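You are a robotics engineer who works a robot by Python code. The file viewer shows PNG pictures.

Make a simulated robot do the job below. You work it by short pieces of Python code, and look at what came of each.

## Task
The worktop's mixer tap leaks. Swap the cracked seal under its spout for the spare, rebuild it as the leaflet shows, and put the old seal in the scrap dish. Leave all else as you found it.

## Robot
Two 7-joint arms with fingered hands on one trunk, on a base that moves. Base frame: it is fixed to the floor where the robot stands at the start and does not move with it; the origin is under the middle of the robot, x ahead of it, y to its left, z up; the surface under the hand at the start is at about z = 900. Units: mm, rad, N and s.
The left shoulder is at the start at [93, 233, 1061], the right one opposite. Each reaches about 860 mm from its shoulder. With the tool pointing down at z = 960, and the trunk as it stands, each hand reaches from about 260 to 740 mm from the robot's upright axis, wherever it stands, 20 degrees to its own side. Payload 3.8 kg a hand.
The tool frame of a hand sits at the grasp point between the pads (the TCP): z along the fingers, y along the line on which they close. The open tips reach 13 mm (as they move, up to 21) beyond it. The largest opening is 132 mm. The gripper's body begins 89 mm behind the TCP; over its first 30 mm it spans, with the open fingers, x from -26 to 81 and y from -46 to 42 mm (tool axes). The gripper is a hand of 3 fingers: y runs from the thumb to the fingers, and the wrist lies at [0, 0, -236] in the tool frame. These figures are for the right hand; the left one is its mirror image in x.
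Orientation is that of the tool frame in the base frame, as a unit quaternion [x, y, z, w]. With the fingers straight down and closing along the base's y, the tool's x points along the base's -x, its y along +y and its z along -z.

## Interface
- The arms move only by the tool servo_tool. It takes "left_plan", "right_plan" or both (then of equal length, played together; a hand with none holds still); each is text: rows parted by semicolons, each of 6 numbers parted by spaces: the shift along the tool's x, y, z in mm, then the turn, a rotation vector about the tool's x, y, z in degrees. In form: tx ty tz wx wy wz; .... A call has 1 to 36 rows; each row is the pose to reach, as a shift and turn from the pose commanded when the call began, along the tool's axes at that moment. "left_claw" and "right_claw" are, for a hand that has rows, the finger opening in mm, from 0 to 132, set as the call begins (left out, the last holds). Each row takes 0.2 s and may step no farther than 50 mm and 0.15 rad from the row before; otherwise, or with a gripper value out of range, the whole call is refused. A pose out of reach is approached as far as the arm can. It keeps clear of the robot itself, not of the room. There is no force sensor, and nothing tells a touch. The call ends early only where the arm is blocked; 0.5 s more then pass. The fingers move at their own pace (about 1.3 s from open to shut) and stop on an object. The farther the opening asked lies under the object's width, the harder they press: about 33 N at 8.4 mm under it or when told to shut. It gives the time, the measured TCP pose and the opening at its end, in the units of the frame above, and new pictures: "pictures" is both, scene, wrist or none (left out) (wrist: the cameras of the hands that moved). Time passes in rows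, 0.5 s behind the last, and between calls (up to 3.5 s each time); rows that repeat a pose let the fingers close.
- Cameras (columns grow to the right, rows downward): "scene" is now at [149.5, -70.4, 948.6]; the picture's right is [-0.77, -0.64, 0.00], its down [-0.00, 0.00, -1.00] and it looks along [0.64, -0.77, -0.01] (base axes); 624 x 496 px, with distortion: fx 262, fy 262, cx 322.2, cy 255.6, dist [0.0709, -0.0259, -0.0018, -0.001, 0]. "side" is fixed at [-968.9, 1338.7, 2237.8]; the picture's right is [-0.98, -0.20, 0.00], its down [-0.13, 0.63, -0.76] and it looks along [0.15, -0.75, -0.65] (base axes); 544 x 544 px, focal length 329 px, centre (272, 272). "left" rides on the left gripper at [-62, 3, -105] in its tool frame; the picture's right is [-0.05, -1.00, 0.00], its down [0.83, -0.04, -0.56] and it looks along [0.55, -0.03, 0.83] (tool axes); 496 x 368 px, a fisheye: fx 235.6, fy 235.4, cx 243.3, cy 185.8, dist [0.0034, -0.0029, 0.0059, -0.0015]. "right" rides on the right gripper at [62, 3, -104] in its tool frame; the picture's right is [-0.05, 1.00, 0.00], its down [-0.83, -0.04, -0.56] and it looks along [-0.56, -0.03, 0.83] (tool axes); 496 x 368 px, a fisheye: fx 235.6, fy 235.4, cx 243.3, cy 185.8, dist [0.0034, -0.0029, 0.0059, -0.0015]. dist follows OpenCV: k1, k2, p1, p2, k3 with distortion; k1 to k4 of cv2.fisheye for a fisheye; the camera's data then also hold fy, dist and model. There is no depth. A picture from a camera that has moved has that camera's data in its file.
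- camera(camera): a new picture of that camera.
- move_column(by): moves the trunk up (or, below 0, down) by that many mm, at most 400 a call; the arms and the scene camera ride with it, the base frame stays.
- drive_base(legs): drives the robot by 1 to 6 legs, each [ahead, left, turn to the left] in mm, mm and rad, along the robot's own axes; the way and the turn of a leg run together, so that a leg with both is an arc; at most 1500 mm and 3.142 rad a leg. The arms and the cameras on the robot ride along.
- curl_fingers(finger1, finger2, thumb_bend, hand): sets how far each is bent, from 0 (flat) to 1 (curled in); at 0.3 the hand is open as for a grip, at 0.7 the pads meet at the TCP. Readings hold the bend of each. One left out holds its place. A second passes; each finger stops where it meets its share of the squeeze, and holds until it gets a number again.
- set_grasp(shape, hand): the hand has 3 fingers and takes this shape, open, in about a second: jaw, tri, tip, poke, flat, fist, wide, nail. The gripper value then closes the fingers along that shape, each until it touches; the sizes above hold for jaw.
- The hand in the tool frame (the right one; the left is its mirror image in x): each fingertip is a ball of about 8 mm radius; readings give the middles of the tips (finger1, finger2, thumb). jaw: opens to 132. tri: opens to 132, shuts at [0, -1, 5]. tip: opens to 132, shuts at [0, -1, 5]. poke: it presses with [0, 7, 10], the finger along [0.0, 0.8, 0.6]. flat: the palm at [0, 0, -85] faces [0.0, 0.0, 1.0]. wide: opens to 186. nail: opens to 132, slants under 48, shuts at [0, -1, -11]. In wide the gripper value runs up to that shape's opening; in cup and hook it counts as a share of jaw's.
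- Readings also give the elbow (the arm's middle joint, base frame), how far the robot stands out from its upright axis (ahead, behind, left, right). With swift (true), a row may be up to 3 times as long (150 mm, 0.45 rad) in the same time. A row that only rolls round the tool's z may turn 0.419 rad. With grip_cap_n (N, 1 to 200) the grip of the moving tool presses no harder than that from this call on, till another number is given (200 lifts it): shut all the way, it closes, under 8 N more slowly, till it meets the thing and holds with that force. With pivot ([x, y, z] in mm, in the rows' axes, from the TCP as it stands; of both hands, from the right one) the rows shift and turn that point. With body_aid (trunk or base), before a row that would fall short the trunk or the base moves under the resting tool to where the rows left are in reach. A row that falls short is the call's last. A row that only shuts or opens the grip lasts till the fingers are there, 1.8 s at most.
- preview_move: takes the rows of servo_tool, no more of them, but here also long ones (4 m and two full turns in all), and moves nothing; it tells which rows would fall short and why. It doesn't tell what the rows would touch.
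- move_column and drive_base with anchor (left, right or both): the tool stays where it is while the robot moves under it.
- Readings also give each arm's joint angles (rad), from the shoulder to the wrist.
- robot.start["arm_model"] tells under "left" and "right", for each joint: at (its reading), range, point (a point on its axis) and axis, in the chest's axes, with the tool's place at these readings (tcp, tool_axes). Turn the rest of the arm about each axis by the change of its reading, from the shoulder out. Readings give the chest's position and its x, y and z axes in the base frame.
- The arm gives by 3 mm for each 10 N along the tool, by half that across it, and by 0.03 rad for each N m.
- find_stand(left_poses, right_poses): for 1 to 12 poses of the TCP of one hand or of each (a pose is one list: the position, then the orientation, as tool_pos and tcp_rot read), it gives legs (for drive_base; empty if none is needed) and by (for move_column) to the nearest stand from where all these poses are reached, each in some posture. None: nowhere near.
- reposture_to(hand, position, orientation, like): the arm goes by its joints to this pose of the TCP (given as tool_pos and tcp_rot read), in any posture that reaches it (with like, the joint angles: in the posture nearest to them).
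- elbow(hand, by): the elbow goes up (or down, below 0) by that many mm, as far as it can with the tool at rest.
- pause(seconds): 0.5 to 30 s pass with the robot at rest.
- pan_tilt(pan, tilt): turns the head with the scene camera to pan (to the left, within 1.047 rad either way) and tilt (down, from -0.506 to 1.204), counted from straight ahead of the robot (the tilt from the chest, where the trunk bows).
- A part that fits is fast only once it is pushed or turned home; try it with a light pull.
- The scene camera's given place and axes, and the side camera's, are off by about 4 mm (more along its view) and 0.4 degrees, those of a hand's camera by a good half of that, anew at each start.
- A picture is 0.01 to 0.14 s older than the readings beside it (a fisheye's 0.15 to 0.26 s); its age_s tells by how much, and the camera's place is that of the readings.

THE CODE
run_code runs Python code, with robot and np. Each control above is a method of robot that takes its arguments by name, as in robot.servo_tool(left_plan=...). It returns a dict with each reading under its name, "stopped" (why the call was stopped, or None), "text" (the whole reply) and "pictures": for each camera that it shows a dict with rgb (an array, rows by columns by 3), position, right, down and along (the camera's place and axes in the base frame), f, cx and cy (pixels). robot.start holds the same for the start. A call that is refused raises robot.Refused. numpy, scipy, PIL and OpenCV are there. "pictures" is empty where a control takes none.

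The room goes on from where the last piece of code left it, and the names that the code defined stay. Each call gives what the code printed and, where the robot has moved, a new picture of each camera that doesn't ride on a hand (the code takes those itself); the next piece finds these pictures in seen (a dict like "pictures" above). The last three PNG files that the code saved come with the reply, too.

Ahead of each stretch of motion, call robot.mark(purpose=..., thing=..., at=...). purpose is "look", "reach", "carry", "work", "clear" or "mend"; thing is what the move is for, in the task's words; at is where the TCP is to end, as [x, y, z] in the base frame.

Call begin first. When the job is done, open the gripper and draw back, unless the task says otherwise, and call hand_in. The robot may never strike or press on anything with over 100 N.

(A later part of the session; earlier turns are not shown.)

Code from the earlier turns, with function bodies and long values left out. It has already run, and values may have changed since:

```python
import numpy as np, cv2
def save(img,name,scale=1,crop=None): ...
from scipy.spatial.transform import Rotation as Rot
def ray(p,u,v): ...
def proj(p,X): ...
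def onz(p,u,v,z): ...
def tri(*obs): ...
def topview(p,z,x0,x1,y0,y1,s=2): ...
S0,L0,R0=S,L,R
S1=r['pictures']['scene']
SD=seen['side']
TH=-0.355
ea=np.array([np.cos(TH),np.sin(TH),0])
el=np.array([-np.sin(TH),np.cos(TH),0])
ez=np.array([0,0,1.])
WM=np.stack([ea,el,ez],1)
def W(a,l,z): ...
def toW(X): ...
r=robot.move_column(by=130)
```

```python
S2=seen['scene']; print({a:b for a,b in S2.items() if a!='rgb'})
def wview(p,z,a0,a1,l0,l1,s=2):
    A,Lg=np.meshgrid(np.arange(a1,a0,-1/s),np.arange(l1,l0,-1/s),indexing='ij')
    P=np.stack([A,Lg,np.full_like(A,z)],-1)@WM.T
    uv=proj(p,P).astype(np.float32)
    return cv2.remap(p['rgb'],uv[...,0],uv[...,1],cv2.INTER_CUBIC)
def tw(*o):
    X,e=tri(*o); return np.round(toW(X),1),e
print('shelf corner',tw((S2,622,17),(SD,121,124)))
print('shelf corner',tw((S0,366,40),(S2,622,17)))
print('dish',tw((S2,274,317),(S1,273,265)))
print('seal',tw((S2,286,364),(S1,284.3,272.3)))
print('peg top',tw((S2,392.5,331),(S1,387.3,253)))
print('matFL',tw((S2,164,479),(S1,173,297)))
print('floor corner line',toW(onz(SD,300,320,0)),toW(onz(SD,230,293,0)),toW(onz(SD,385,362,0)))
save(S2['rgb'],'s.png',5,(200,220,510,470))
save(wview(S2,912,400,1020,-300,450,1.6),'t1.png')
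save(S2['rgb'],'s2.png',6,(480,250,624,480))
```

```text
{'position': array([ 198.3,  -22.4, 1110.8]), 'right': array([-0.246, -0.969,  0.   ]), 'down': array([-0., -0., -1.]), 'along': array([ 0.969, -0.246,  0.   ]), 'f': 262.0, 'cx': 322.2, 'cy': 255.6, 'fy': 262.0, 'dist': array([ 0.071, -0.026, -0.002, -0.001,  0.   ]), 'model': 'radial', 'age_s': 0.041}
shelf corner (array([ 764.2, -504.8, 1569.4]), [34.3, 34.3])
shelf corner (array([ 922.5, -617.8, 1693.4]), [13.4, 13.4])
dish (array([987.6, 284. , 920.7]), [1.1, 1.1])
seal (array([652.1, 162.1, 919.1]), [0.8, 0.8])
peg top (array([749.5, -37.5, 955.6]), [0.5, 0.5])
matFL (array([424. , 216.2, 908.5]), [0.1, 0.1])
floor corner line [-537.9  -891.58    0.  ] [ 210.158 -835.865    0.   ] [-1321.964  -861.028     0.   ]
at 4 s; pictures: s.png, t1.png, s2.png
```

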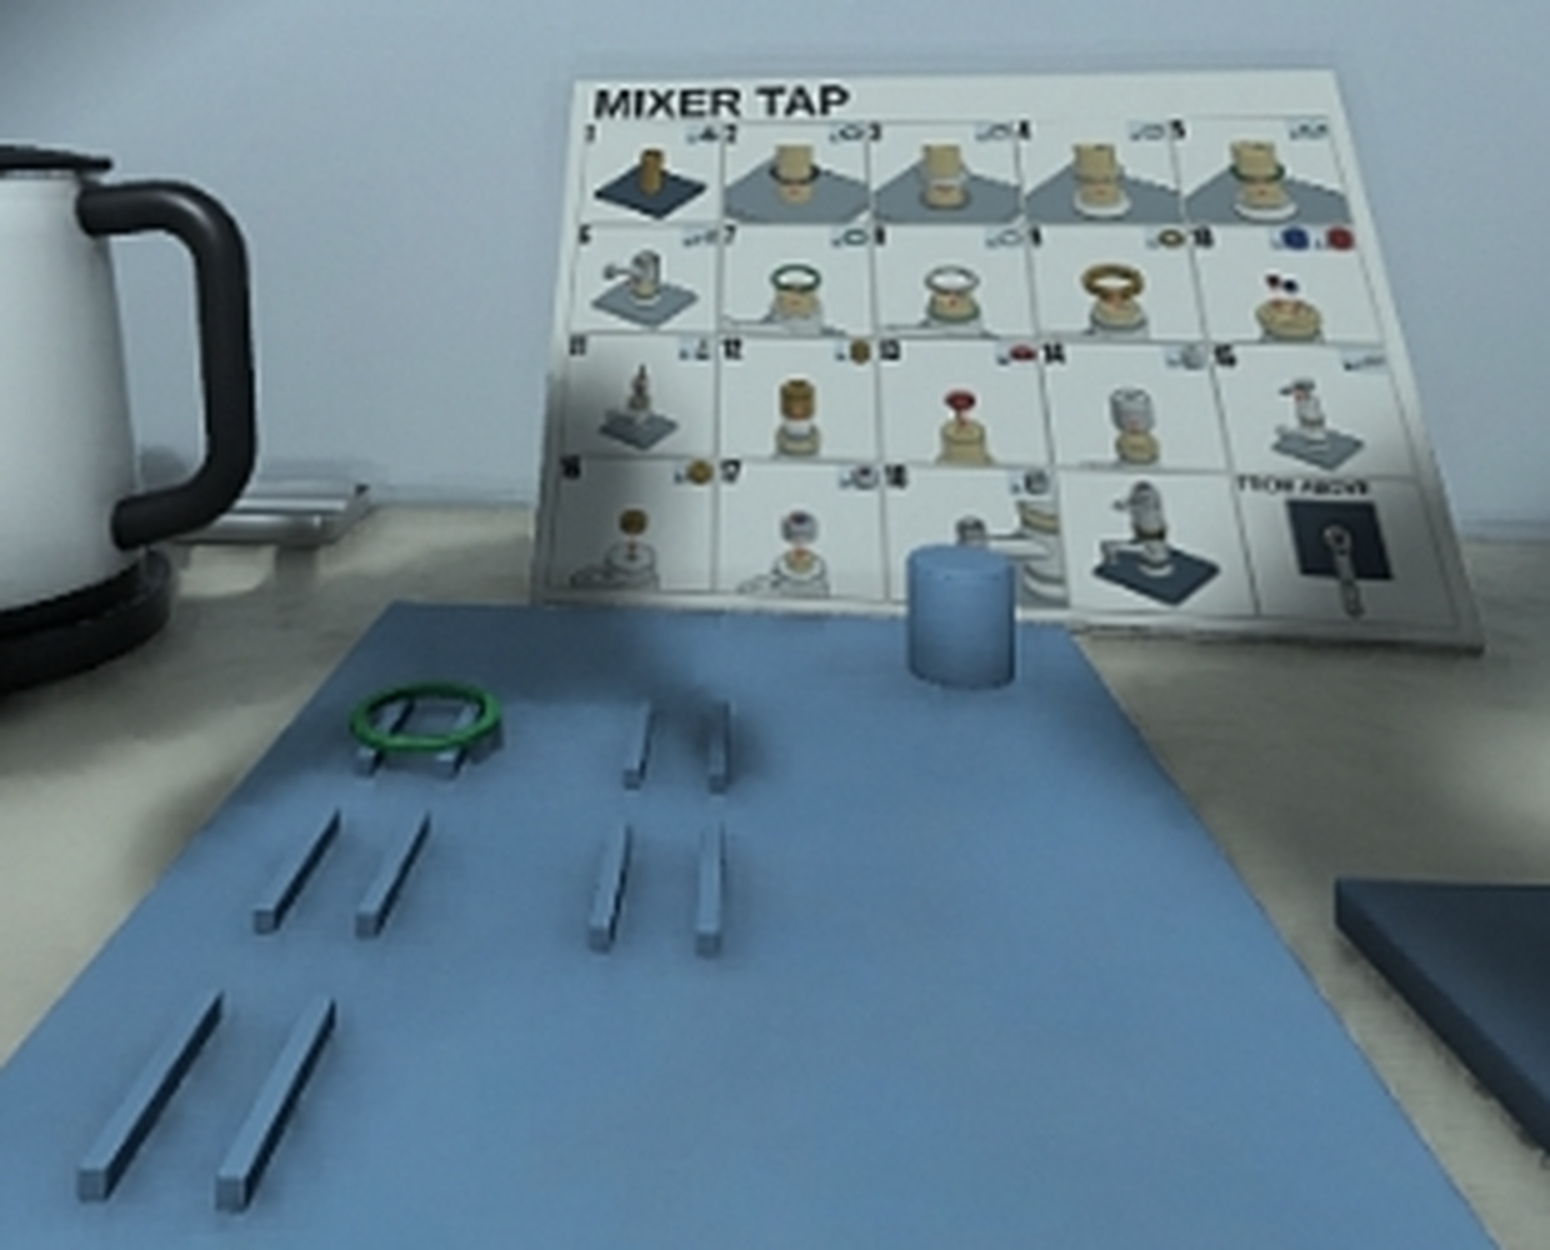

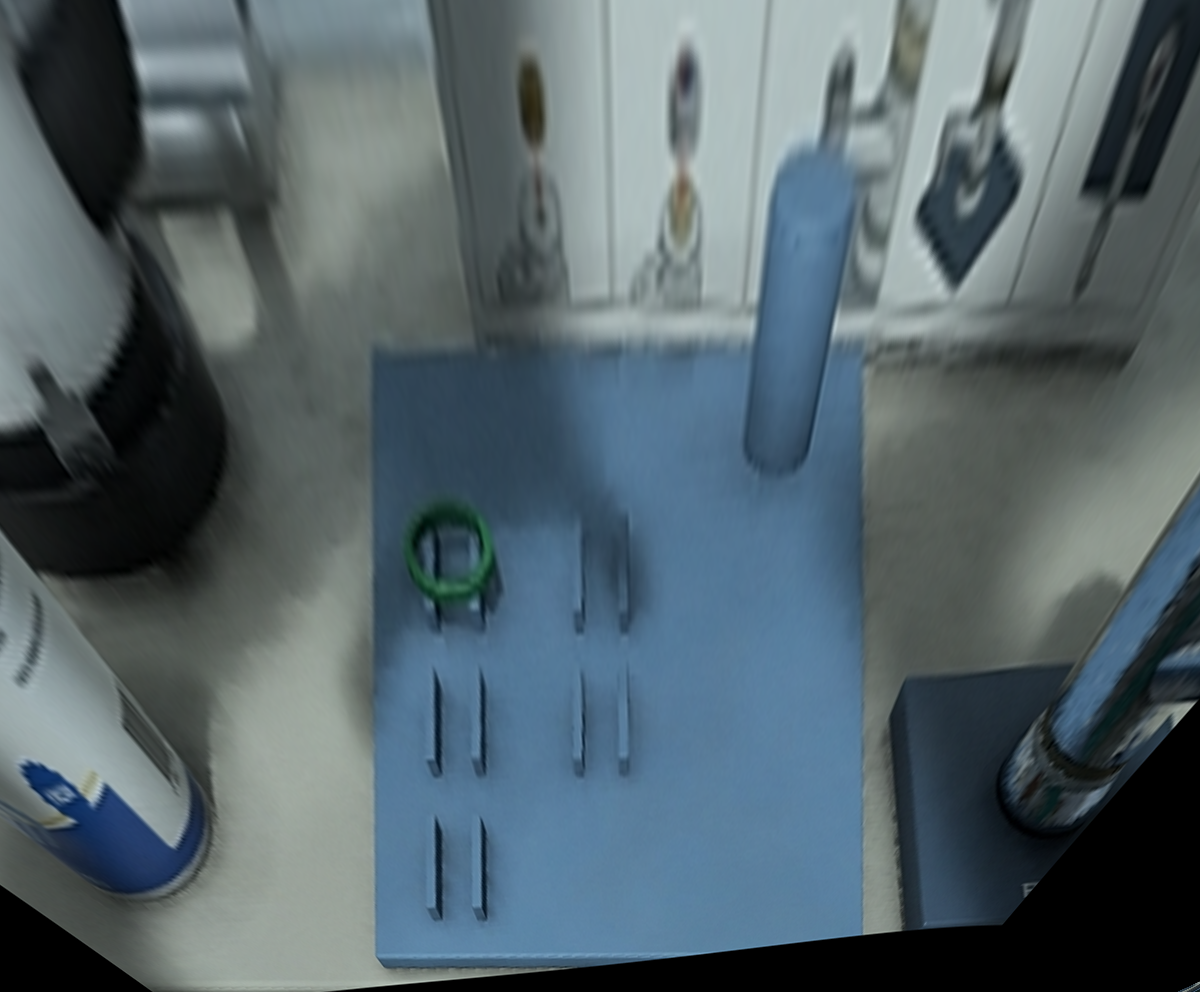

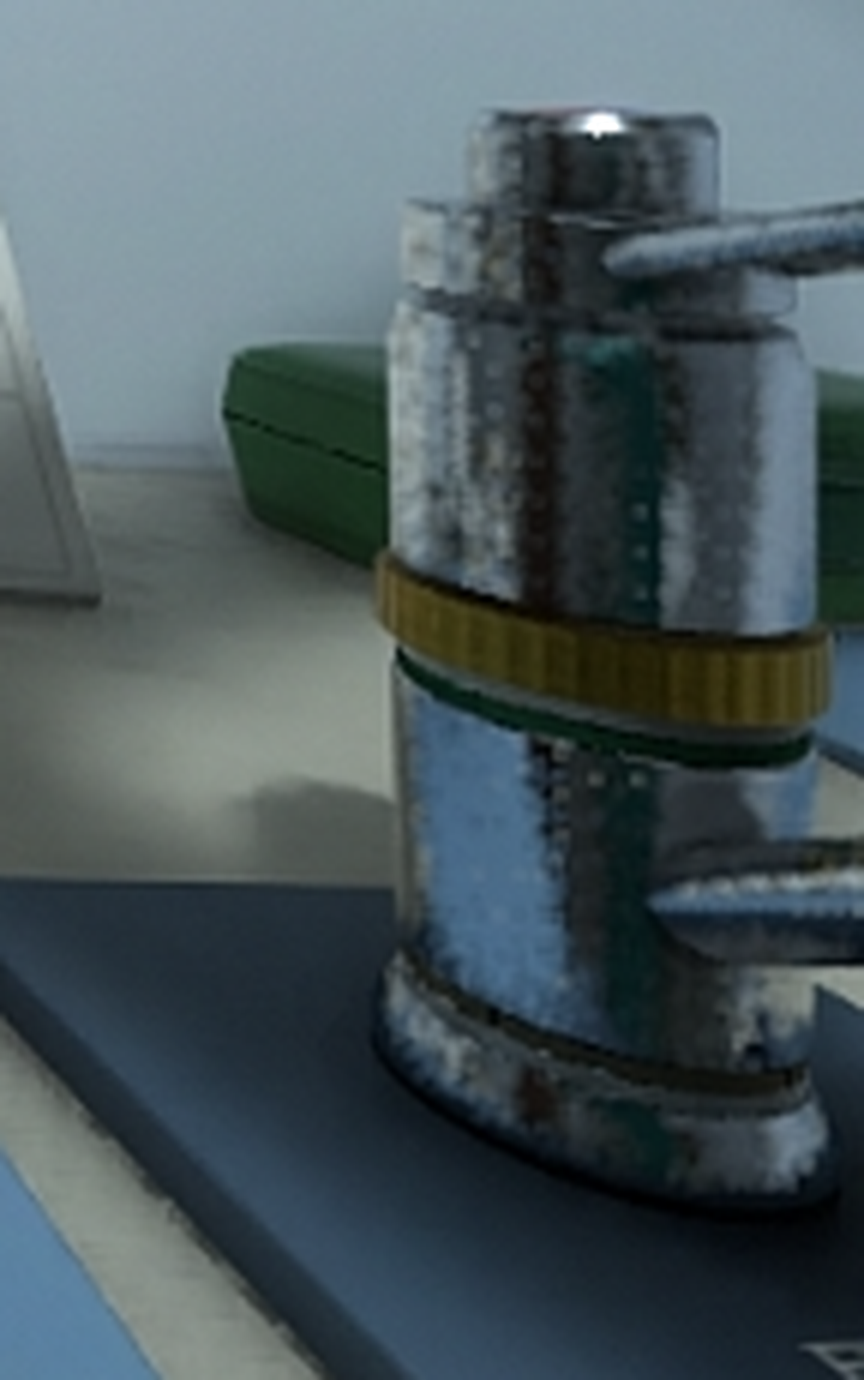

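```python
st=r
def leg_to(st,a,l,th):
    x,y,h=st['robot x, y, heading']; T=W(a,l,0)[:2]-[x,y]; dt=th-h
    ang=h+dt/2; c,s=np.cos(ang),np.sin(ang)
    v=np.array([c*T[0]+s*T[1],-s*T[0]+c*T[1]])/np.sinc(dt/2/np.pi)
    return [float(v[0]),float(v[1]),float(dt)]
leg=leg_to(st,90,-130,TH); print(leg)
robot.mark(purpose='reach',thing='mixer tap',at=list(W(532,-135,1186)))
st=robot.drive_base(legs=[leg]); print(st['text'])
print(toW([*st['robot x, y, heading'][:2],0]))
def cam(n): return robot.camera(camera=n)['pictures'][n]
L1=cam('left');R1=cam('right');S3=cam('scene')
save(L1['rgb'],'l.png',2); save(R1['rgb'],'r.png',2); save(S3['rgb'],'s.png',2)
```

```text
[67.78590681183347, -143.4404665036358, -0.358]
t: 5.9
left_tool_pos: [451.6, -312.3, 1188.0]
left_tcp_rot: [0.179, 0.984, 0.0, 0.001]
left_opening: 131.9
left_shape: jaw
left_bend: [0.3, 0.3, 0.3]
left_fingertips: [[-11.9, 74.4, 4.5], [11.4, 73.7, 4.8], [-0.4, -75.4, 3.7]]
left_joint angles: [1.991, 0.572, -1.052, 1.326, -1.302, 1.918, -0.3]
left_elbow: [438.7, -32.6, 1314.3]
right_tool_pos: [174.0, -649.4, 1274.4]
right_tcp_rot: [0.179, 0.984, 0.0, 0.002]
right_opening: 132.0
right_shape: jaw
right_bend: [0.3, 0.3, 0.3]
right_fingertips: [[12.3, 74.1, 4.8], [-12.6, 74.1, 4.0], [-0.2, -75.3, 4.0]]
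right_joint angles: [2.265, 0.159, 1.379, 1.733, 0.951, 2.014, -0.086]
right_elbow: [263.5, -403.9, 1364.7]
trunk travel left (down, up): [-477.0, 4.0]
robot x, y, heading: [41.8, -154.5, -0.357]
stands out: [527.0, 280.0, 321.0, 504.0]
chest position: [26.5, -149.1, 1181.8]
chest axes: [[0.9272, -0.3468, -0.1419], [0.3504, 0.9366, 0.0005], [0.1327, -0.0502, 0.9899]]
head pan, tilt: [-0.248, -0.002]
[  92.896 -130.337    0.   ]
at 6 s; pictures: scene, side, l.png, r.png, s.png
```

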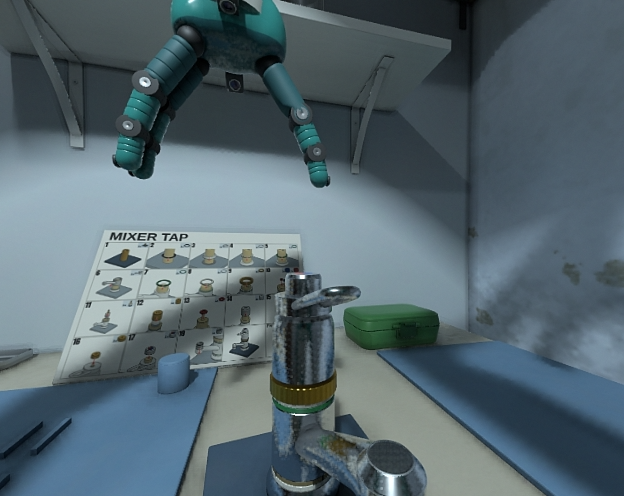

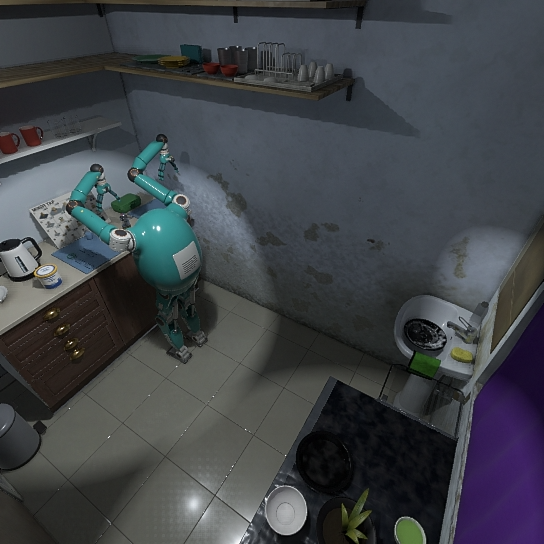

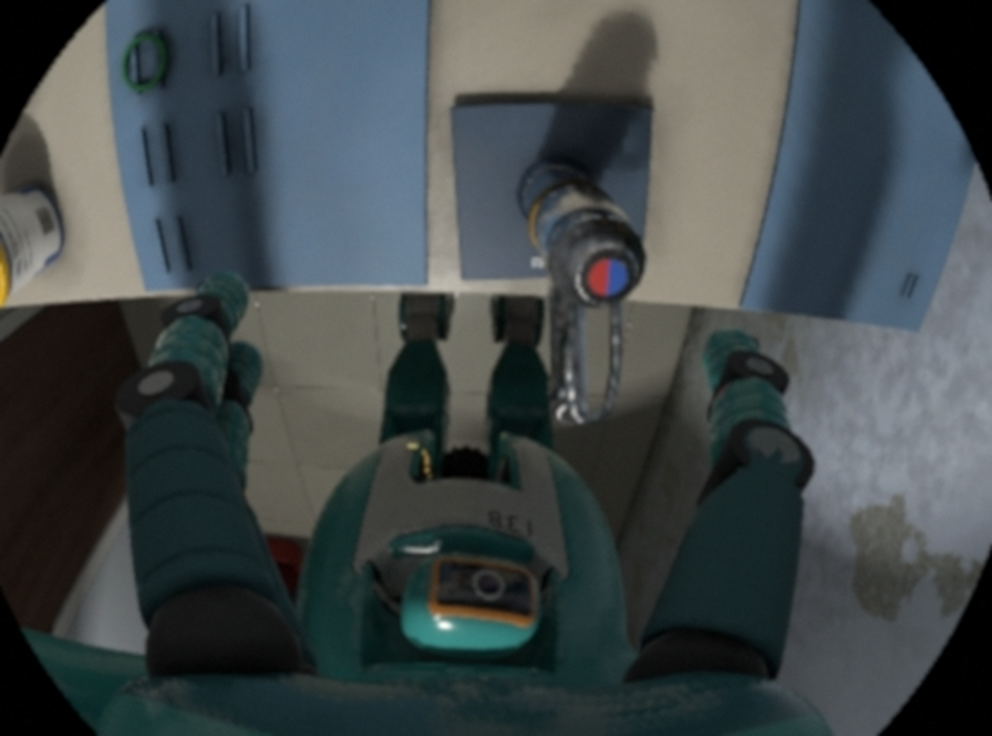

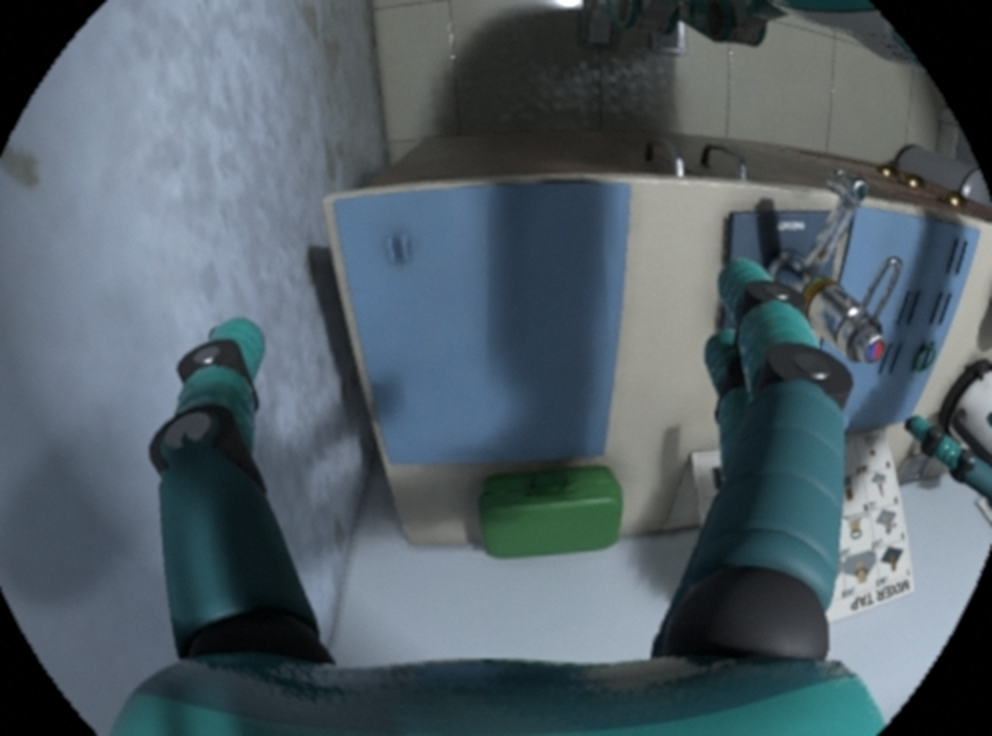

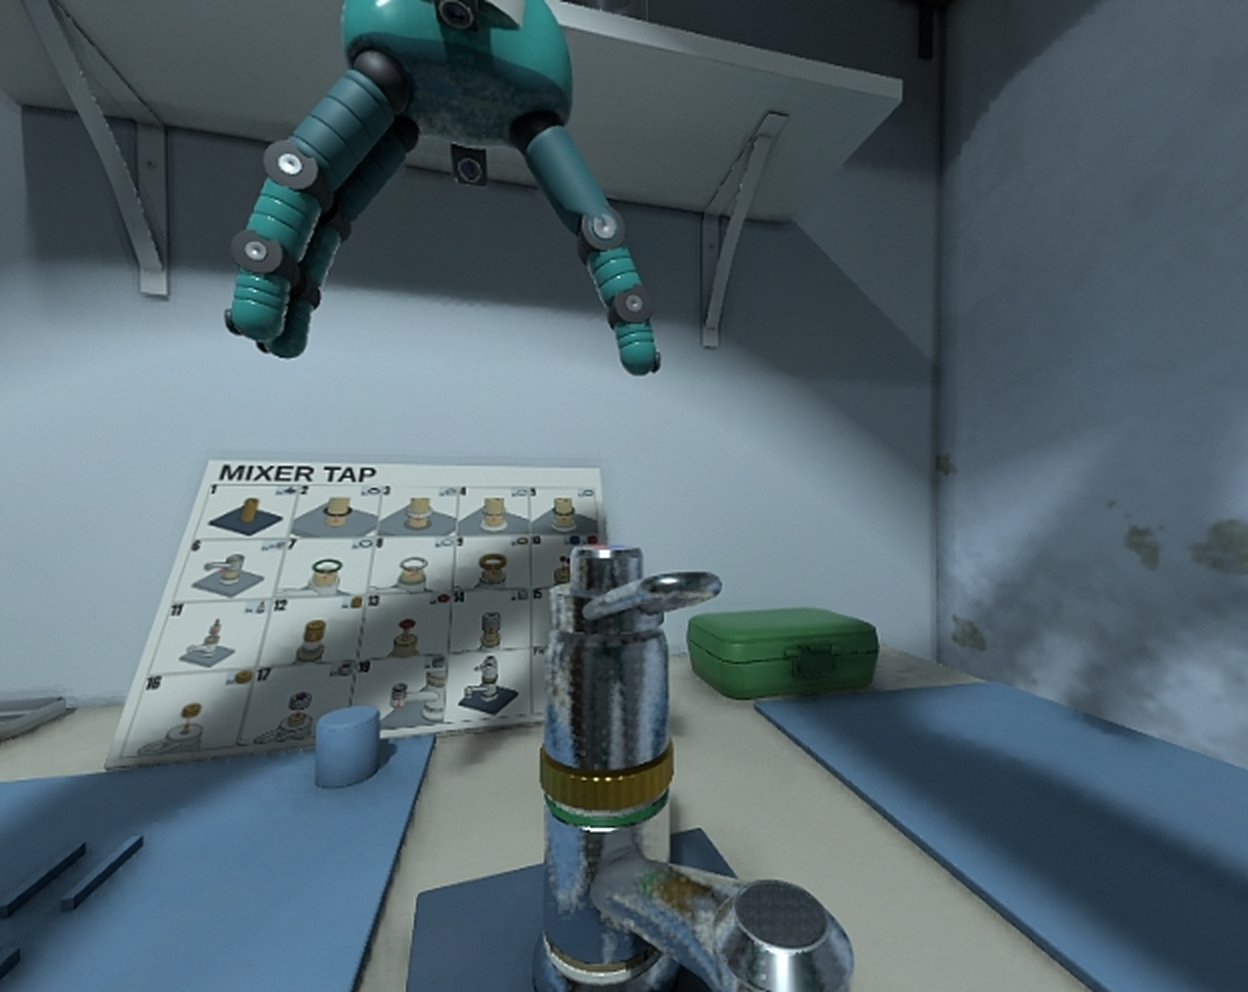

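```python
from scipy.spatial.transform import Slerp
RD=np.array([[-1,0,0],[0,1,0],[0,0,-1.]]).T
def ori(yaw=0,tilt=0,tdir=0):
    """yaw about vertical (deg); then lean so that the fingers point tilt deg toward direction tdir (deg, in W)"""
    t=np.radians(tdir); ax=np.array([np.sin(t),-np.cos(t),0])
    return Rot.from_rotvec(ax*np.radians(tilt)).as_matrix()@Rot.from_euler('z',yaw,degrees=True).as_matrix()@RD
def meas(h,s=None):
    s=s or st
    return toW(s[h+'_tool_pos']), WM.T@Rot.from_quat(s[h+'_tcp_rot']).as_matrix()
CMD={h:meas(h) for h in('left','right')}
def dense(p0,R0,wps,rad):
    P=[np.array(p0,float)]+[np.array(w[0],float) for w in wps]; Rs=[R0]
    for w in wps: Rs.append(w[1] if len(w)>1 and w[1] is not None else Rs[-1])
    V=[w[2] if len(w)>2 else None for w in wps]
    n=len(P)-1; sl=Slerp(np.arange(n+1),Rot.from_matrix(Rs))
    u=np.linspace(0,n,200*n+1); P=np.array(P)
    def lin(u): return np.stack([np.interp(u,np.arange(n+1),P[:,k]) for k in range(3)],-1)
    X=lin(u); Ls=np.linalg.norm(np.diff(P,axis=0),axis=1)
    for i in range(1,n):
        if min(Ls[i-1],Ls[i])<1e-3: continue
        r_=min(rad,0.48*Ls[i-1],0.48*Ls[i]); ua=i-r_/Ls[i-1]; ub=i+r_/Ls[i]
        m=(u>ua)&(u<ub); t=np.where(u[m]<i,0.5*(u[m]-ua)/max(i-ua,1e-9),0.5+0.5*(u[m]-i)/max(ub-i,1e-9))[:,None]
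        X[m]=(1-t)**2*lin(ua)+2*t*(1-t)*P[i]+t**2*lin(ub)
    seg=np.minimum(u[1:]-1e-9,n-1e-9).astype(int)
    return X,sl(u),seg,V
def path(h,wps,v=42,w=0.135,rad=30,n=None,roll=0.36):
    p0,R0=CMD[h]; X,Q,seg,V=dense(p0,R0,wps,rad)
    ds=np.linalg.norm(np.diff(X,axis=0),axis=1); rv=(Q[:-1].inv()*Q[1:]).as_rotvec(); dr=np.linalg.norm(rv,axis=1)
    pure=(ds.sum()<1e-6) and np.abs(rv[:,:2]).sum()<1e-6
    vv=np.array([V[s] or v for s in seg])
    c=np.maximum(ds/vv,dr/(roll if pure else w))+1e-9; T=np.r_[0,np.cumsum(c)]; tot=T[-1]
    e=min(1.0,tot/2)            # ease in and out
    N=n or max(1,int(np.ceil(tot+e-1e-6)))
    t=np.arange(1,N+1)/N*(tot+e)
    s=np.where(t<e,t*t/(2*e),np.where(t>tot,tot-(tot+e-t)**2/(2*e),t-e/2))
    idx=np.interp(s,T,np.arange(len(T))); out=[]
    sl=Slerp(np.arange(len(T)),Q)
    for i in idx:
        out.append((np.array([np.interp(i,np.arange(len(T)),X[:,k]) for k in range(3)]),sl(min(i,len(T)-1)).as_matrix()))
    return out
def rows(h,poses):
    p0,R0=CMD[h]
    return '; '.join(' '.join('%.3f'%x for x in [*(R0.T@(p-p0)),*np.degrees(Rot.from_matrix(R0.T@R).as_rotvec())]) for p,R in poses)
def show(h):
    p,R=meas(h); pc,Rc=CMD[h]
    print(h,'pos',np.round(p,1),'err',np.round(p-pc,1),'rot err(W,deg)',np.round(np.degrees(Rot.from_matrix(R@Rc.T).as_rotvec()),2),'open',st[h+'_opening'],st[h+'_shape'],'\n   tips',st[h+'_fingertips'],'J',st[h+'_joint angles'],'elbow',np.round(toW(st[h+'_elbow'])))
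LOG=[]
def run(left=None,right=None,lc=None,rc=None,quiet=False,**kw):
    global st
    pl={h:list(p) for h,p in(('left',left),('right',right)) if p is not None}
    N=max(len(p) for p in pl.values())
    for h in pl: pl[h]+= [pl[h][-1]]*(N-len(pl[h]))
    k=int(np.ceil(N/36)); cuts=np.linspace(0,N,k+1).round().astype(int)
    for i in range(k):
        a={h+'_plan':rows(h,pl[h][cuts[i]:cuts[i+1]]) for h in pl}
        if i==0:
            if lc is not None: a['left_claw']=lc
            if rc is not None: a['right_claw']=rc
        st=robot.servo_tool(**a,**kw); LOG.append(st['text'])
        for h in pl: CMD[h]=pl[h][cuts[i+1]-1]
        extra=[x for x in st['text'].split('\n') if not x.startswith(('t:','left_','right_','trunk travel','robot x','stands out','chest ','head pan'))]
        if st['stopped'] or extra: print('STOPPED',st['stopped'],extra)
        if st['stopped']: break
    if not quiet:
        print('t',st['t'],'rows',N)
        for h in pl: show(h)
    return st
def prev(left=None,right=None):
    pl={h:list(p) for h,p in(('left',left),('right',right)) if p is not None}
    N=max(len(p) for p in pl.values())
    for h in pl: pl[h]+= [pl[h][-1]]*(N-len(pl[h]))
    ix=np.unique(np.linspace(0,N-1,min(N,36)).round().astype(int))
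    r=robot.preview_move(**{h+'_plan':rows(h,[pl[h][i] for i in ix]) for h in pl}); print(N,'rows:',r['text'])
def mark(p,t,at): robot.mark(purpose=p,thing=t,at=[float(x) for x in W(*at)])
mark('look','mixer tap',CMD['left'][0])
st=robot.pan_tilt(pan=-0.27,tilt=0.3); S4=st['pictures']['scene']
print(toW(S4['position']),CMD)
Rl=ori(180,38,0); print(Rl)
def tcp_for_cam(h,c,R): return np.array(c)-R@np.array([-62 if h=='left' else 62,3,-104.5])
pA=tcp_for_cam('left',(715,-70,1150),Rl); print(pA)
wp=[((640,-90,1190),ori(90,15,0)),(pA,Rl)]
prev(left=path('left',wp))
save(S4['rgb'],'s.png',4,(220,140,460,470))
```

```text
[ 290.626 -155.369 1083.2  ] {'left': (array([ 531.994, -135.855, 1188.   ]), array([[-1.   ,  0.005,  0.002],
       [ 0.005,  1.   ,  0.   ],
       [-0.002,  0.   , -1.   ]])), 'right': (array([ 388.876, -548.427, 1274.4  ]), array([[-1.   ,  0.005,  0.004],
       [ 0.005,  1.   ,  0.001],
       [-0.004,  0.001, -1.   ]]))}
[[ 0.788 -0.     0.616]
 [-0.    -1.     0.   ]
 [ 0.616 -0.    -0.788]]
[ 828.193  -67.    1105.824]
25 rows: left hand would fall short: row 25 (row 25: the arm is stretched; short by 8.0 mm and 5.027 rad; another posture of the arm reaches the last pose; with body_aid the robot looks for a place from which the rows are in reach)
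left fingertips at the last pose, as now bent (base frame): [[720.0, -418.0, 1094.0], [738.0, -425.0, 1109.0], [781.0, -282.0, 1102.0]]
at 7 s; pictures: scene, side, s.png
```

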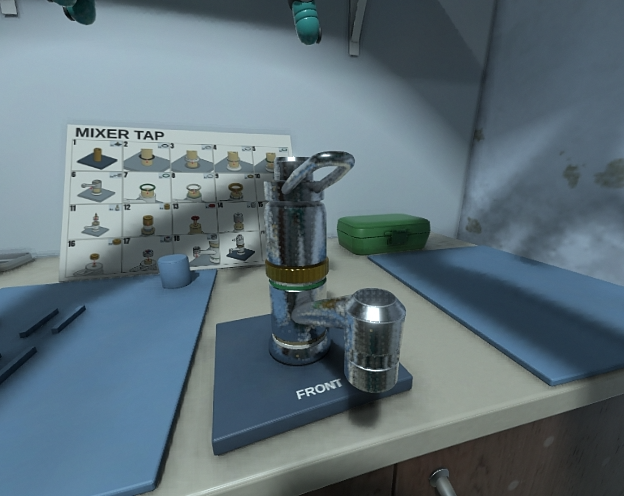

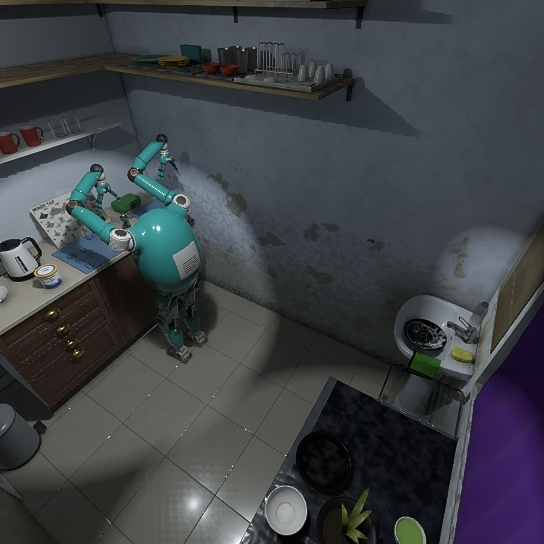

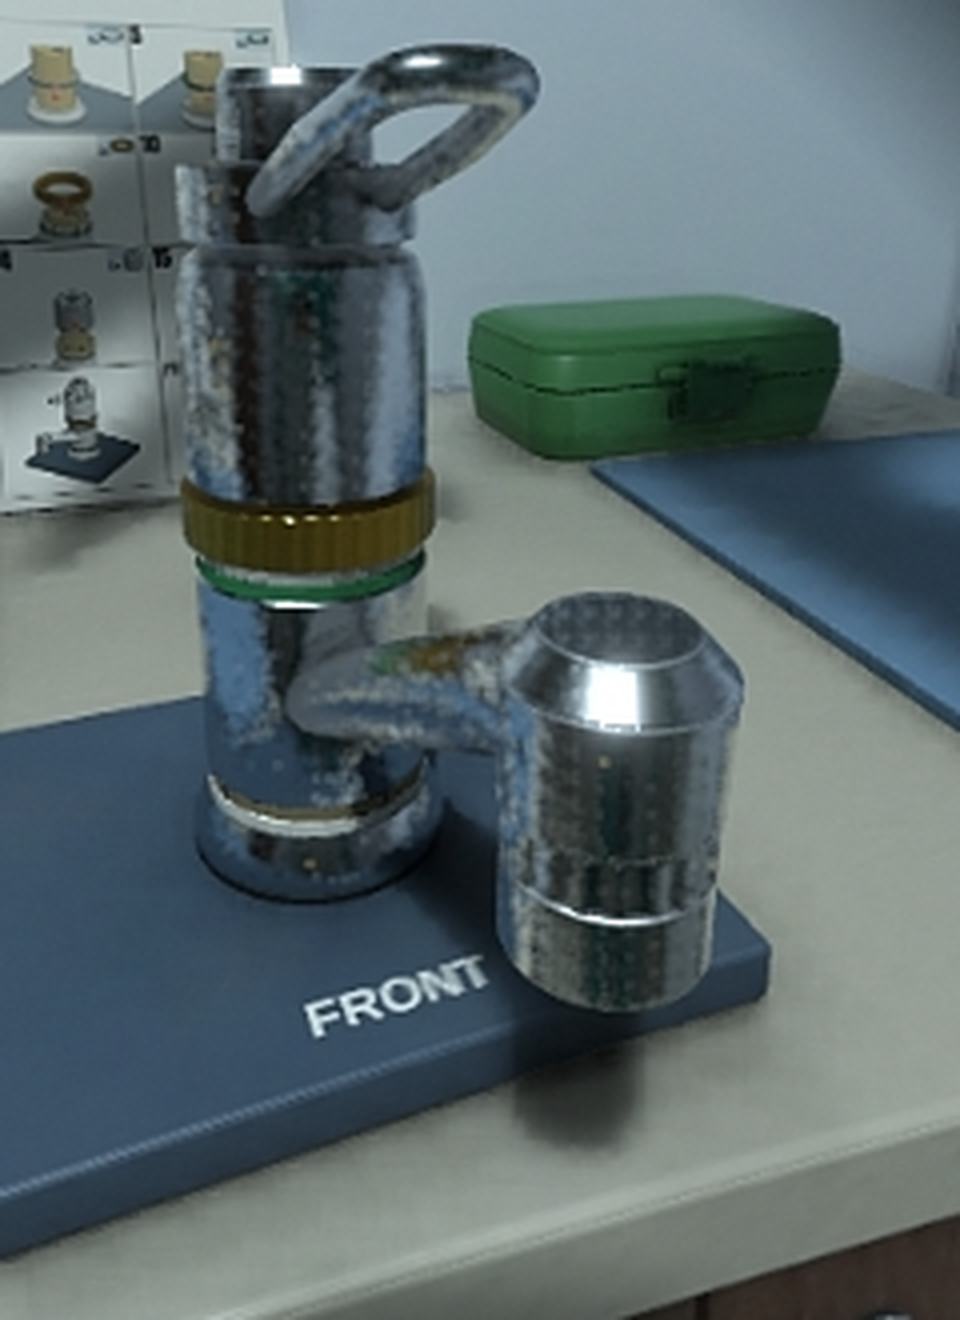

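```python
for c,t in(((700,-70,1140),40),((690,-70,1150),38),((705,-60,1130),44)):
    Rl=ori(180,t,0); pA=tcp_for_cam('left',c,Rl); print(c,pA)
    prev(left=path('left',[((630,-90,1190),ori(90,15,0)),(pA,Rl)]))
```

```text
(700, -70, 1140) [ 814.666  -67.    1099.801]
25 rows: left hand would fall short: row 25 (row 25: the arm is stretched; short by 8.0 mm and 4.782 rad; another posture of the arm reaches the last pose; with body_aid the robot looks for a place from which the rows are in reach)
left fingertips at the last pose, as now bent (base frame): [[708.0, -414.0, 1088.0], [725.0, -420.0, 1103.0], [768.0, -277.0, 1096.0]]
(690, -70, 1150) [ 803.193  -67.    1105.824]
25 rows: left hand would fall short: row 25 (row 25: the arm is stretched; short by 7.0 mm and 4.712 rad; another posture of the arm reaches the last pose; with body_aid the robot looks for a place from which the rows are in reach)
left fingertips at the last pose, as now bent (base frame): [[697.0, -410.0, 1094.0], [715.0, -416.0, 1109.0], [757.0, -273.0, 1102.0]]
(705, -60, 1130) [ 822.191  -57.    1097.898]
25 rows: left hand would fall short: row 25 (row 25: the arm is stretched; short by 8.0 mm and 4.747 rad; another posture of the arm reaches the last pose; with body_aid the robot looks for a place from which the rows are in reach)
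left fingertips at the last pose, as now bent (base frame): [[719.0, -407.0, 1086.0], [736.0, -413.0, 1102.0], [779.0, -270.0, 1094.0]]
at 7 s; pictures: scene, side
```

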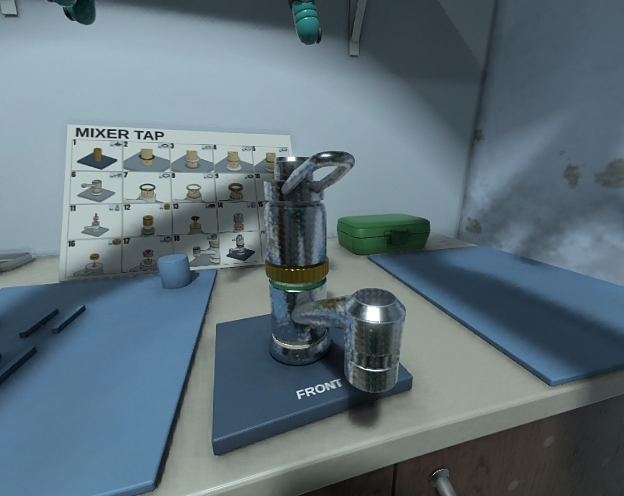

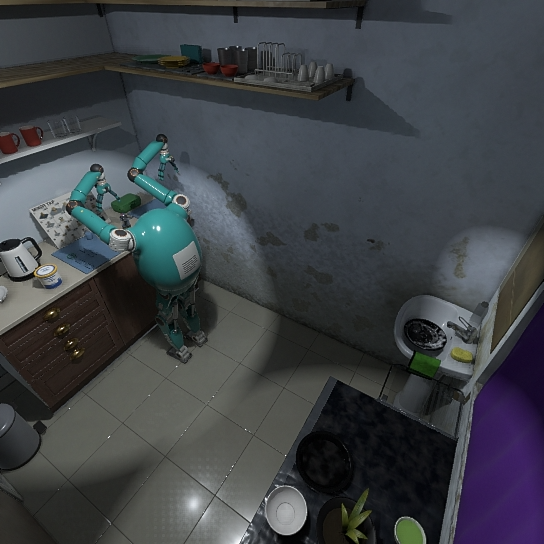

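```python
from scipy.optimize import least_squares
AM=robot.start['arm_model']
def chest(s=None):
    s=s or st
    return toW(s['chest position']), WM.T@np.array(s['chest axes']).T
def fk(h,q,s=None,pts=False):
    m=AM[h]; R=np.eye(3); t=np.zeros(3); P=[]
    for i in range(7):
        p=np.array(m['point'][i]); P.append(R@p+t); a=np.array(m['axis'][i]); a=a/np.linalg.norm(a)
        Ri=Rot.from_rotvec(a*(q[i]-m['at'][i])).as_matrix(); t=R@(p-Ri@p)+t; R=R@Ri
    c,C=chest(s)
    pos=c+C@(R@np.array(m['tcp'])+t); Rt=C@R@np.array(m['tool_axes']).T
    if pts: return pos,Rt,[c+C@p for p in P]
    return pos,Rt
for h in('left','right'):
    p,R,P=fk(h,st[h+'_joint angles'],pts=True); print(p,meas(h)[0],np.round(P)); 
def ik(h,p,R,q0,s=None,wr=1.0):
    rg=np.array(AM[h]['range']); q0=np.clip(q0,rg[:,0]+1e-3,rg[:,1]-1e-3)
    def f(q):
        a,B=fk(h,q,s); return np.r_[a-p,200*Rot.from_matrix(B@R.T).as_rotvec(),wr*(q-q0)]
    r=least_squares(f,q0,bounds=(rg[:,0],rg[:,1])); return r.x,np.linalg.norm(r.fun[:6])
def follow(h,poses,every=3,q=None):
    q=np.array(st[h+'_joint angles']) if q is None else q
    for i,(p,R) in enumerate(poses):
        q,e=ik(h,p,R,q)
        if i%every==0 or i==len(poses)-1: print(i,np.round(q,2),round(e,1),np.round(fk(h,q,pts=True)[2][3]))
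    return q
follow('left',path('left',[((630,-90,1190),ori(90,15,0)),(pA,Rl)]))
```

```text
[ 530.17  -137.195 1189.731] [ 531.82  -135.386 1188.1  ] [[  97.   44. 1179.]
 [ 119.  104. 1204.]
 [ 210.  118. 1235.]
 [ 422.  120. 1317.]
 [ 475.   45. 1357.]
 [ 530. -137. 1426.]
 [ 530. -137. 1371.]]
[ 387.083 -548.517 1275.585] [ 388.608 -547.993 1274.6  ] [[  96. -304. 1179.]
 [ 116. -363. 1209.]
 [ 196. -332. 1252.]
 [ 386. -286. 1369.]
 [ 403. -366. 1425.]
 [ 387. -548. 1512.]
 [ 387. -548. 1457.]]
0 [ 1.99  0.58 -1.06  1.33 -1.31  1.91 -0.25] 0.0 [ 422.  124. 1316.]
3 [ 1.98  0.63 -1.08  1.33 -1.35  1.84  0.09] 0.0 [ 420.  139. 1318.]
6 [ 1.99  0.67 -1.12  1.33 -1.4   1.78  0.43] 0.0 [ 418.  149. 1320.]
9 [ 2.    0.68 -1.15  1.31 -1.45  1.75  0.78] 0.0 [ 416.  153. 1323.]
12 [ 1.99  0.68 -1.19  1.27 -1.52  1.69  1.12] 0.0 [ 417.  154. 1321.]
15 [ 1.91  0.72 -1.19  1.28 -1.63  1.52  1.45] 0.0 [ 421.  171. 1300.]
18 [ 1.85  0.72 -1.21  1.26 -1.77  1.37  1.81] 0.0 [ 426.  177. 1278.]
21 [ 1.79  0.67 -1.23  1.19 -1.94  1.24  2.19] 0.0 [ 433.  168. 1256.]
24 [ 1.75  0.58 -1.25  1.05 -2.09  1.17  2.51] 0.0 [ 439.  145. 1237.]
at 7 s; pictures: none, as the robot has not moved
```

```python
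def rows(h,poses):
    p0,R0=CMD[h]; out=[]; last=np.zeros(3)
    for p,R in poses:
        rv=Rot.from_matrix(R0.T@R).as_rotvec(); n=np.linalg.norm(rv)
        if n>1e-6:
            c=[rv/n*(n+k*2*np.pi) for k in(-1,0,1)]; rv=min(c,key=lambda x:np.linalg.norm(x-last))
        last=rv; out.append(' '.join('%.3f'%x for x in [*(R0.T@(p-p0)),*np.degrees(rv)]))
    return '; '.join(out)
Rl=ori(180,38,0); pA=tcp_for_cam('left',(725,-105,1140),Rl); print(pA)
P=path('left',[((630,-110,1190),ori(90,15,0)),(pA,Rl)])
prev(left=P)
```

```text
[ 838.193 -102.    1095.824]
25 rows: every row is in reach
left fingertips at the last pose, as now bent (base frame): [[718.0, -455.0, 1084.0], [735.0, -461.0, 1099.0], [778.0, -318.0, 1092.0]]
at 7 s; pictures: scene, side
```

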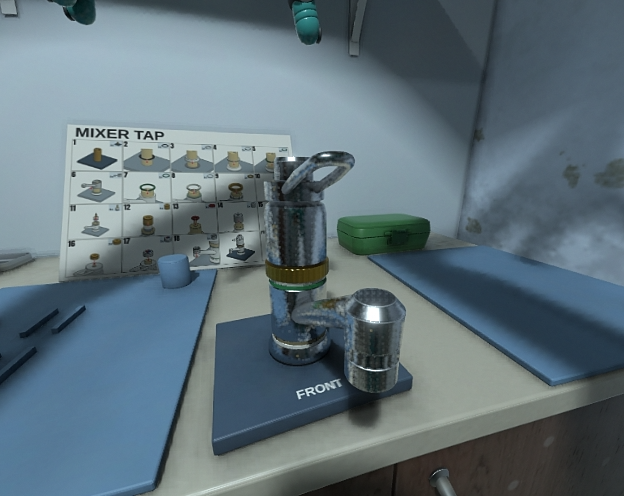

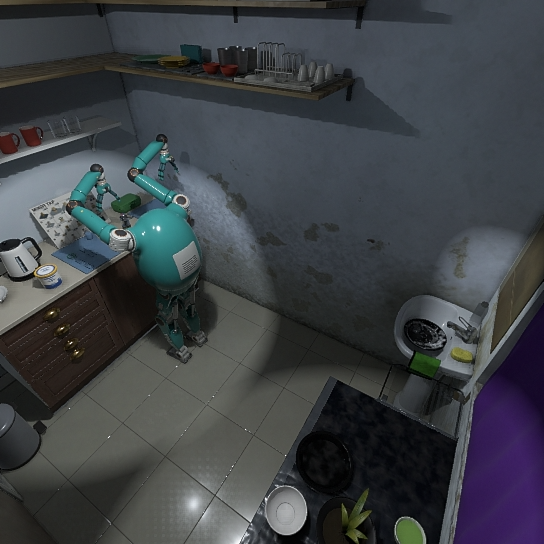

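```python
mark('look','leaflet',pA)
run(left=P)
def avgcam(n,k=6):
    ps=[cam(n) for i in range(k)]; p=dict(ps[-1]); p['rgb']=np.mean([q['rgb'] for q in ps],0).round().astype(np.uint8); return p
LA=avgcam('left')
TL=toW([955.9,-190.8,1167.4]);TR=toW([809.1,-583.8,1169.9]);BR=toW([664.4,-524.8,909.8])
def leaf(p,u0=-.03,u1=1.03,v0=-.03,v1=1.03,s=3.4):
    U,V=np.meshgrid(np.arange(u0,u1,1/(420*s)),np.arange(v0,v1,1/(304*s)))
    P=(TL+U[...,None]*(TR-TL)+V[...,None]*(BR-TR))@WM.T
    uv=proj(p,P).astype(np.float32); return cv2.remap(p['rgb'],uv[...,0],uv[...,1],cv2.INTER_CUBIC)
save(LA['rgb'],'l.png',2); save(leaf(LA),'lf.png')
```

```text
STOPPED None ["left joints allow a turn about the tool's z of: [5.236, -0.698]"]
t 12.6 rows 25
left pos [ 837.2 -102.2 1095. ] err [-1.  -0.2 -0.8] rot err(W,deg) [-0.31  0.01  0.01] open 131.9 jaw 
   tips [[-11.9, 74.4, 4.5], [11.4, 73.7, 4.8], [-0.4, -75.4, 3.7]] J [1.911, 0.311, -1.466, 0.538, -1.719, 1.101, 2.281] elbow [ 436.   45. 1254.]
at 13 s; pictures: scene, side, l.png, lf.png
```

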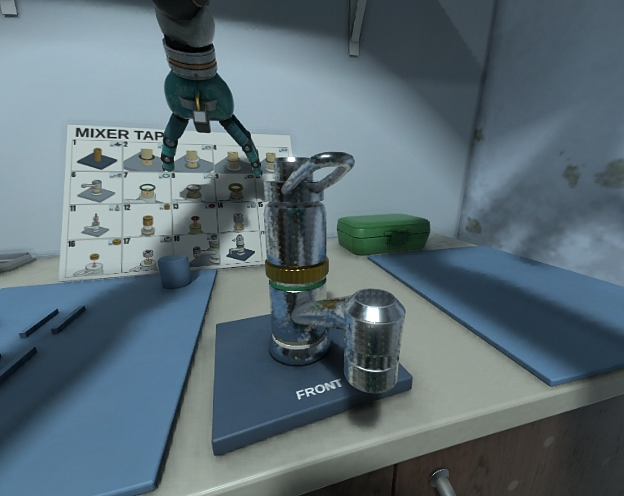

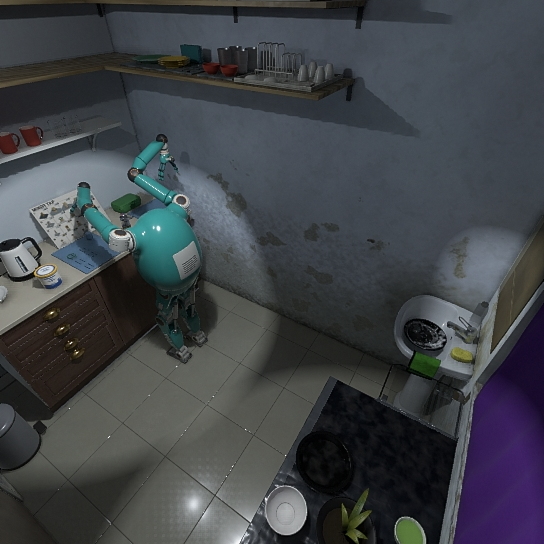

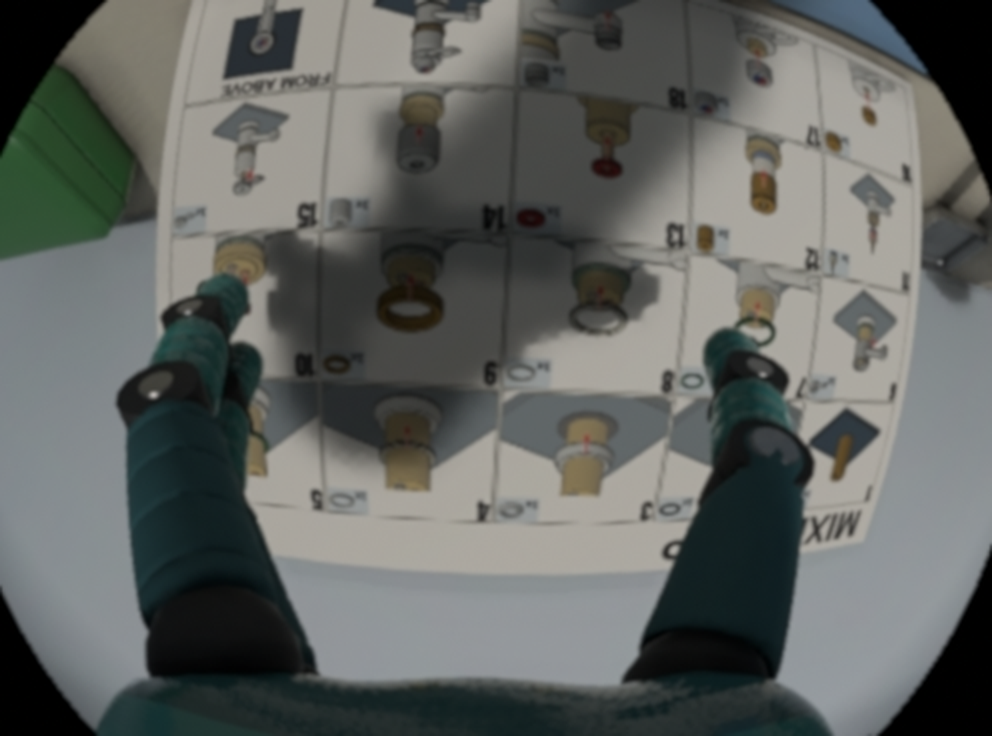

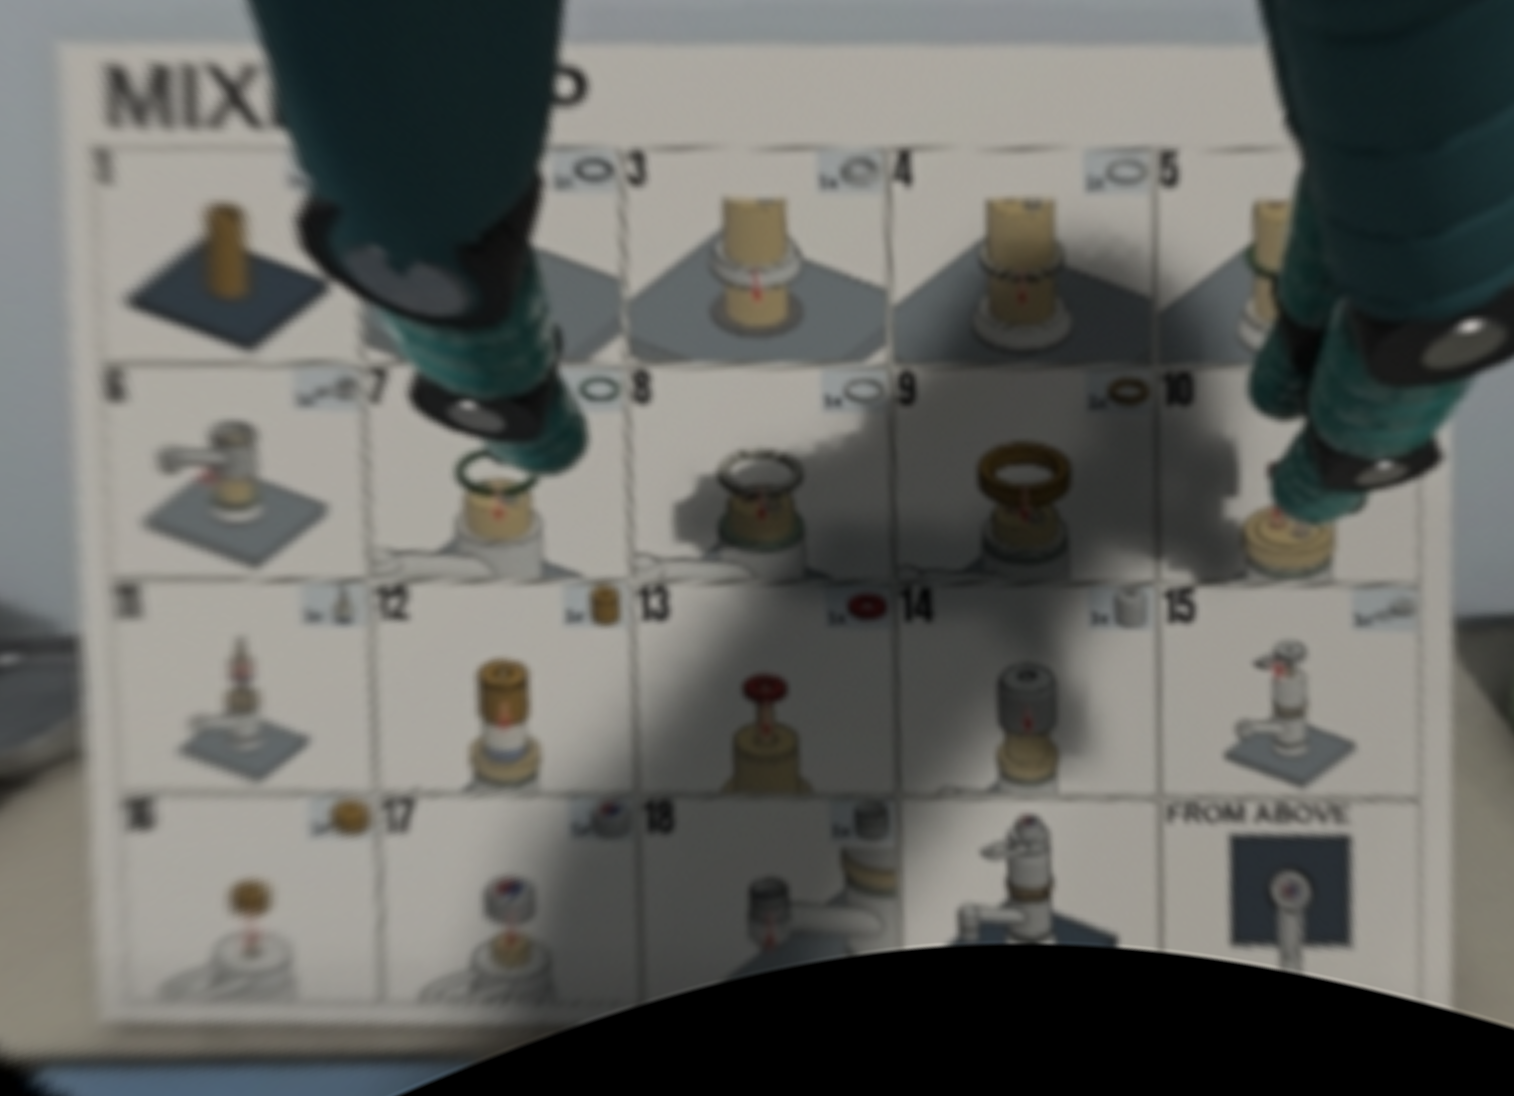

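```python
ps=[cam('left') for i in range(12)]; F=np.mean([q['rgb'] for q in ps],0).astype(np.float32)
def sharpen(F,s=1.0,k=1.5):
    return np.clip(F+k*(F-cv2.GaussianBlur(F,(0,0),s)),0,255)
pf=dict(LA); pf['rgb']=sharpen(F)
def enh(a):
    a=np.clip(a,0,255).astype(np.float32); g=cv2.dilate(a.mean(2),np.ones((61,61))); g=cv2.GaussianBlur(g,(0,0),25)
    return np.clip(a/(g[...,None]+3)*235,0,255).astype(np.uint8)
save(enh(leaf(pf,0.2,1.0,0.5,1.0,4.6)),'a.png')
save(enh(leaf(pf,0.38,1.0,0.08,0.56,5.5)),'b.png')
save(np.clip(pf['rgb']*1.8,0,255).astype(np.uint8)[::-1,::-1].copy(),'c.png',10,(0,200,70,300))
```

```text
at 13 s; pictures: a.png, b.png, c.png
```

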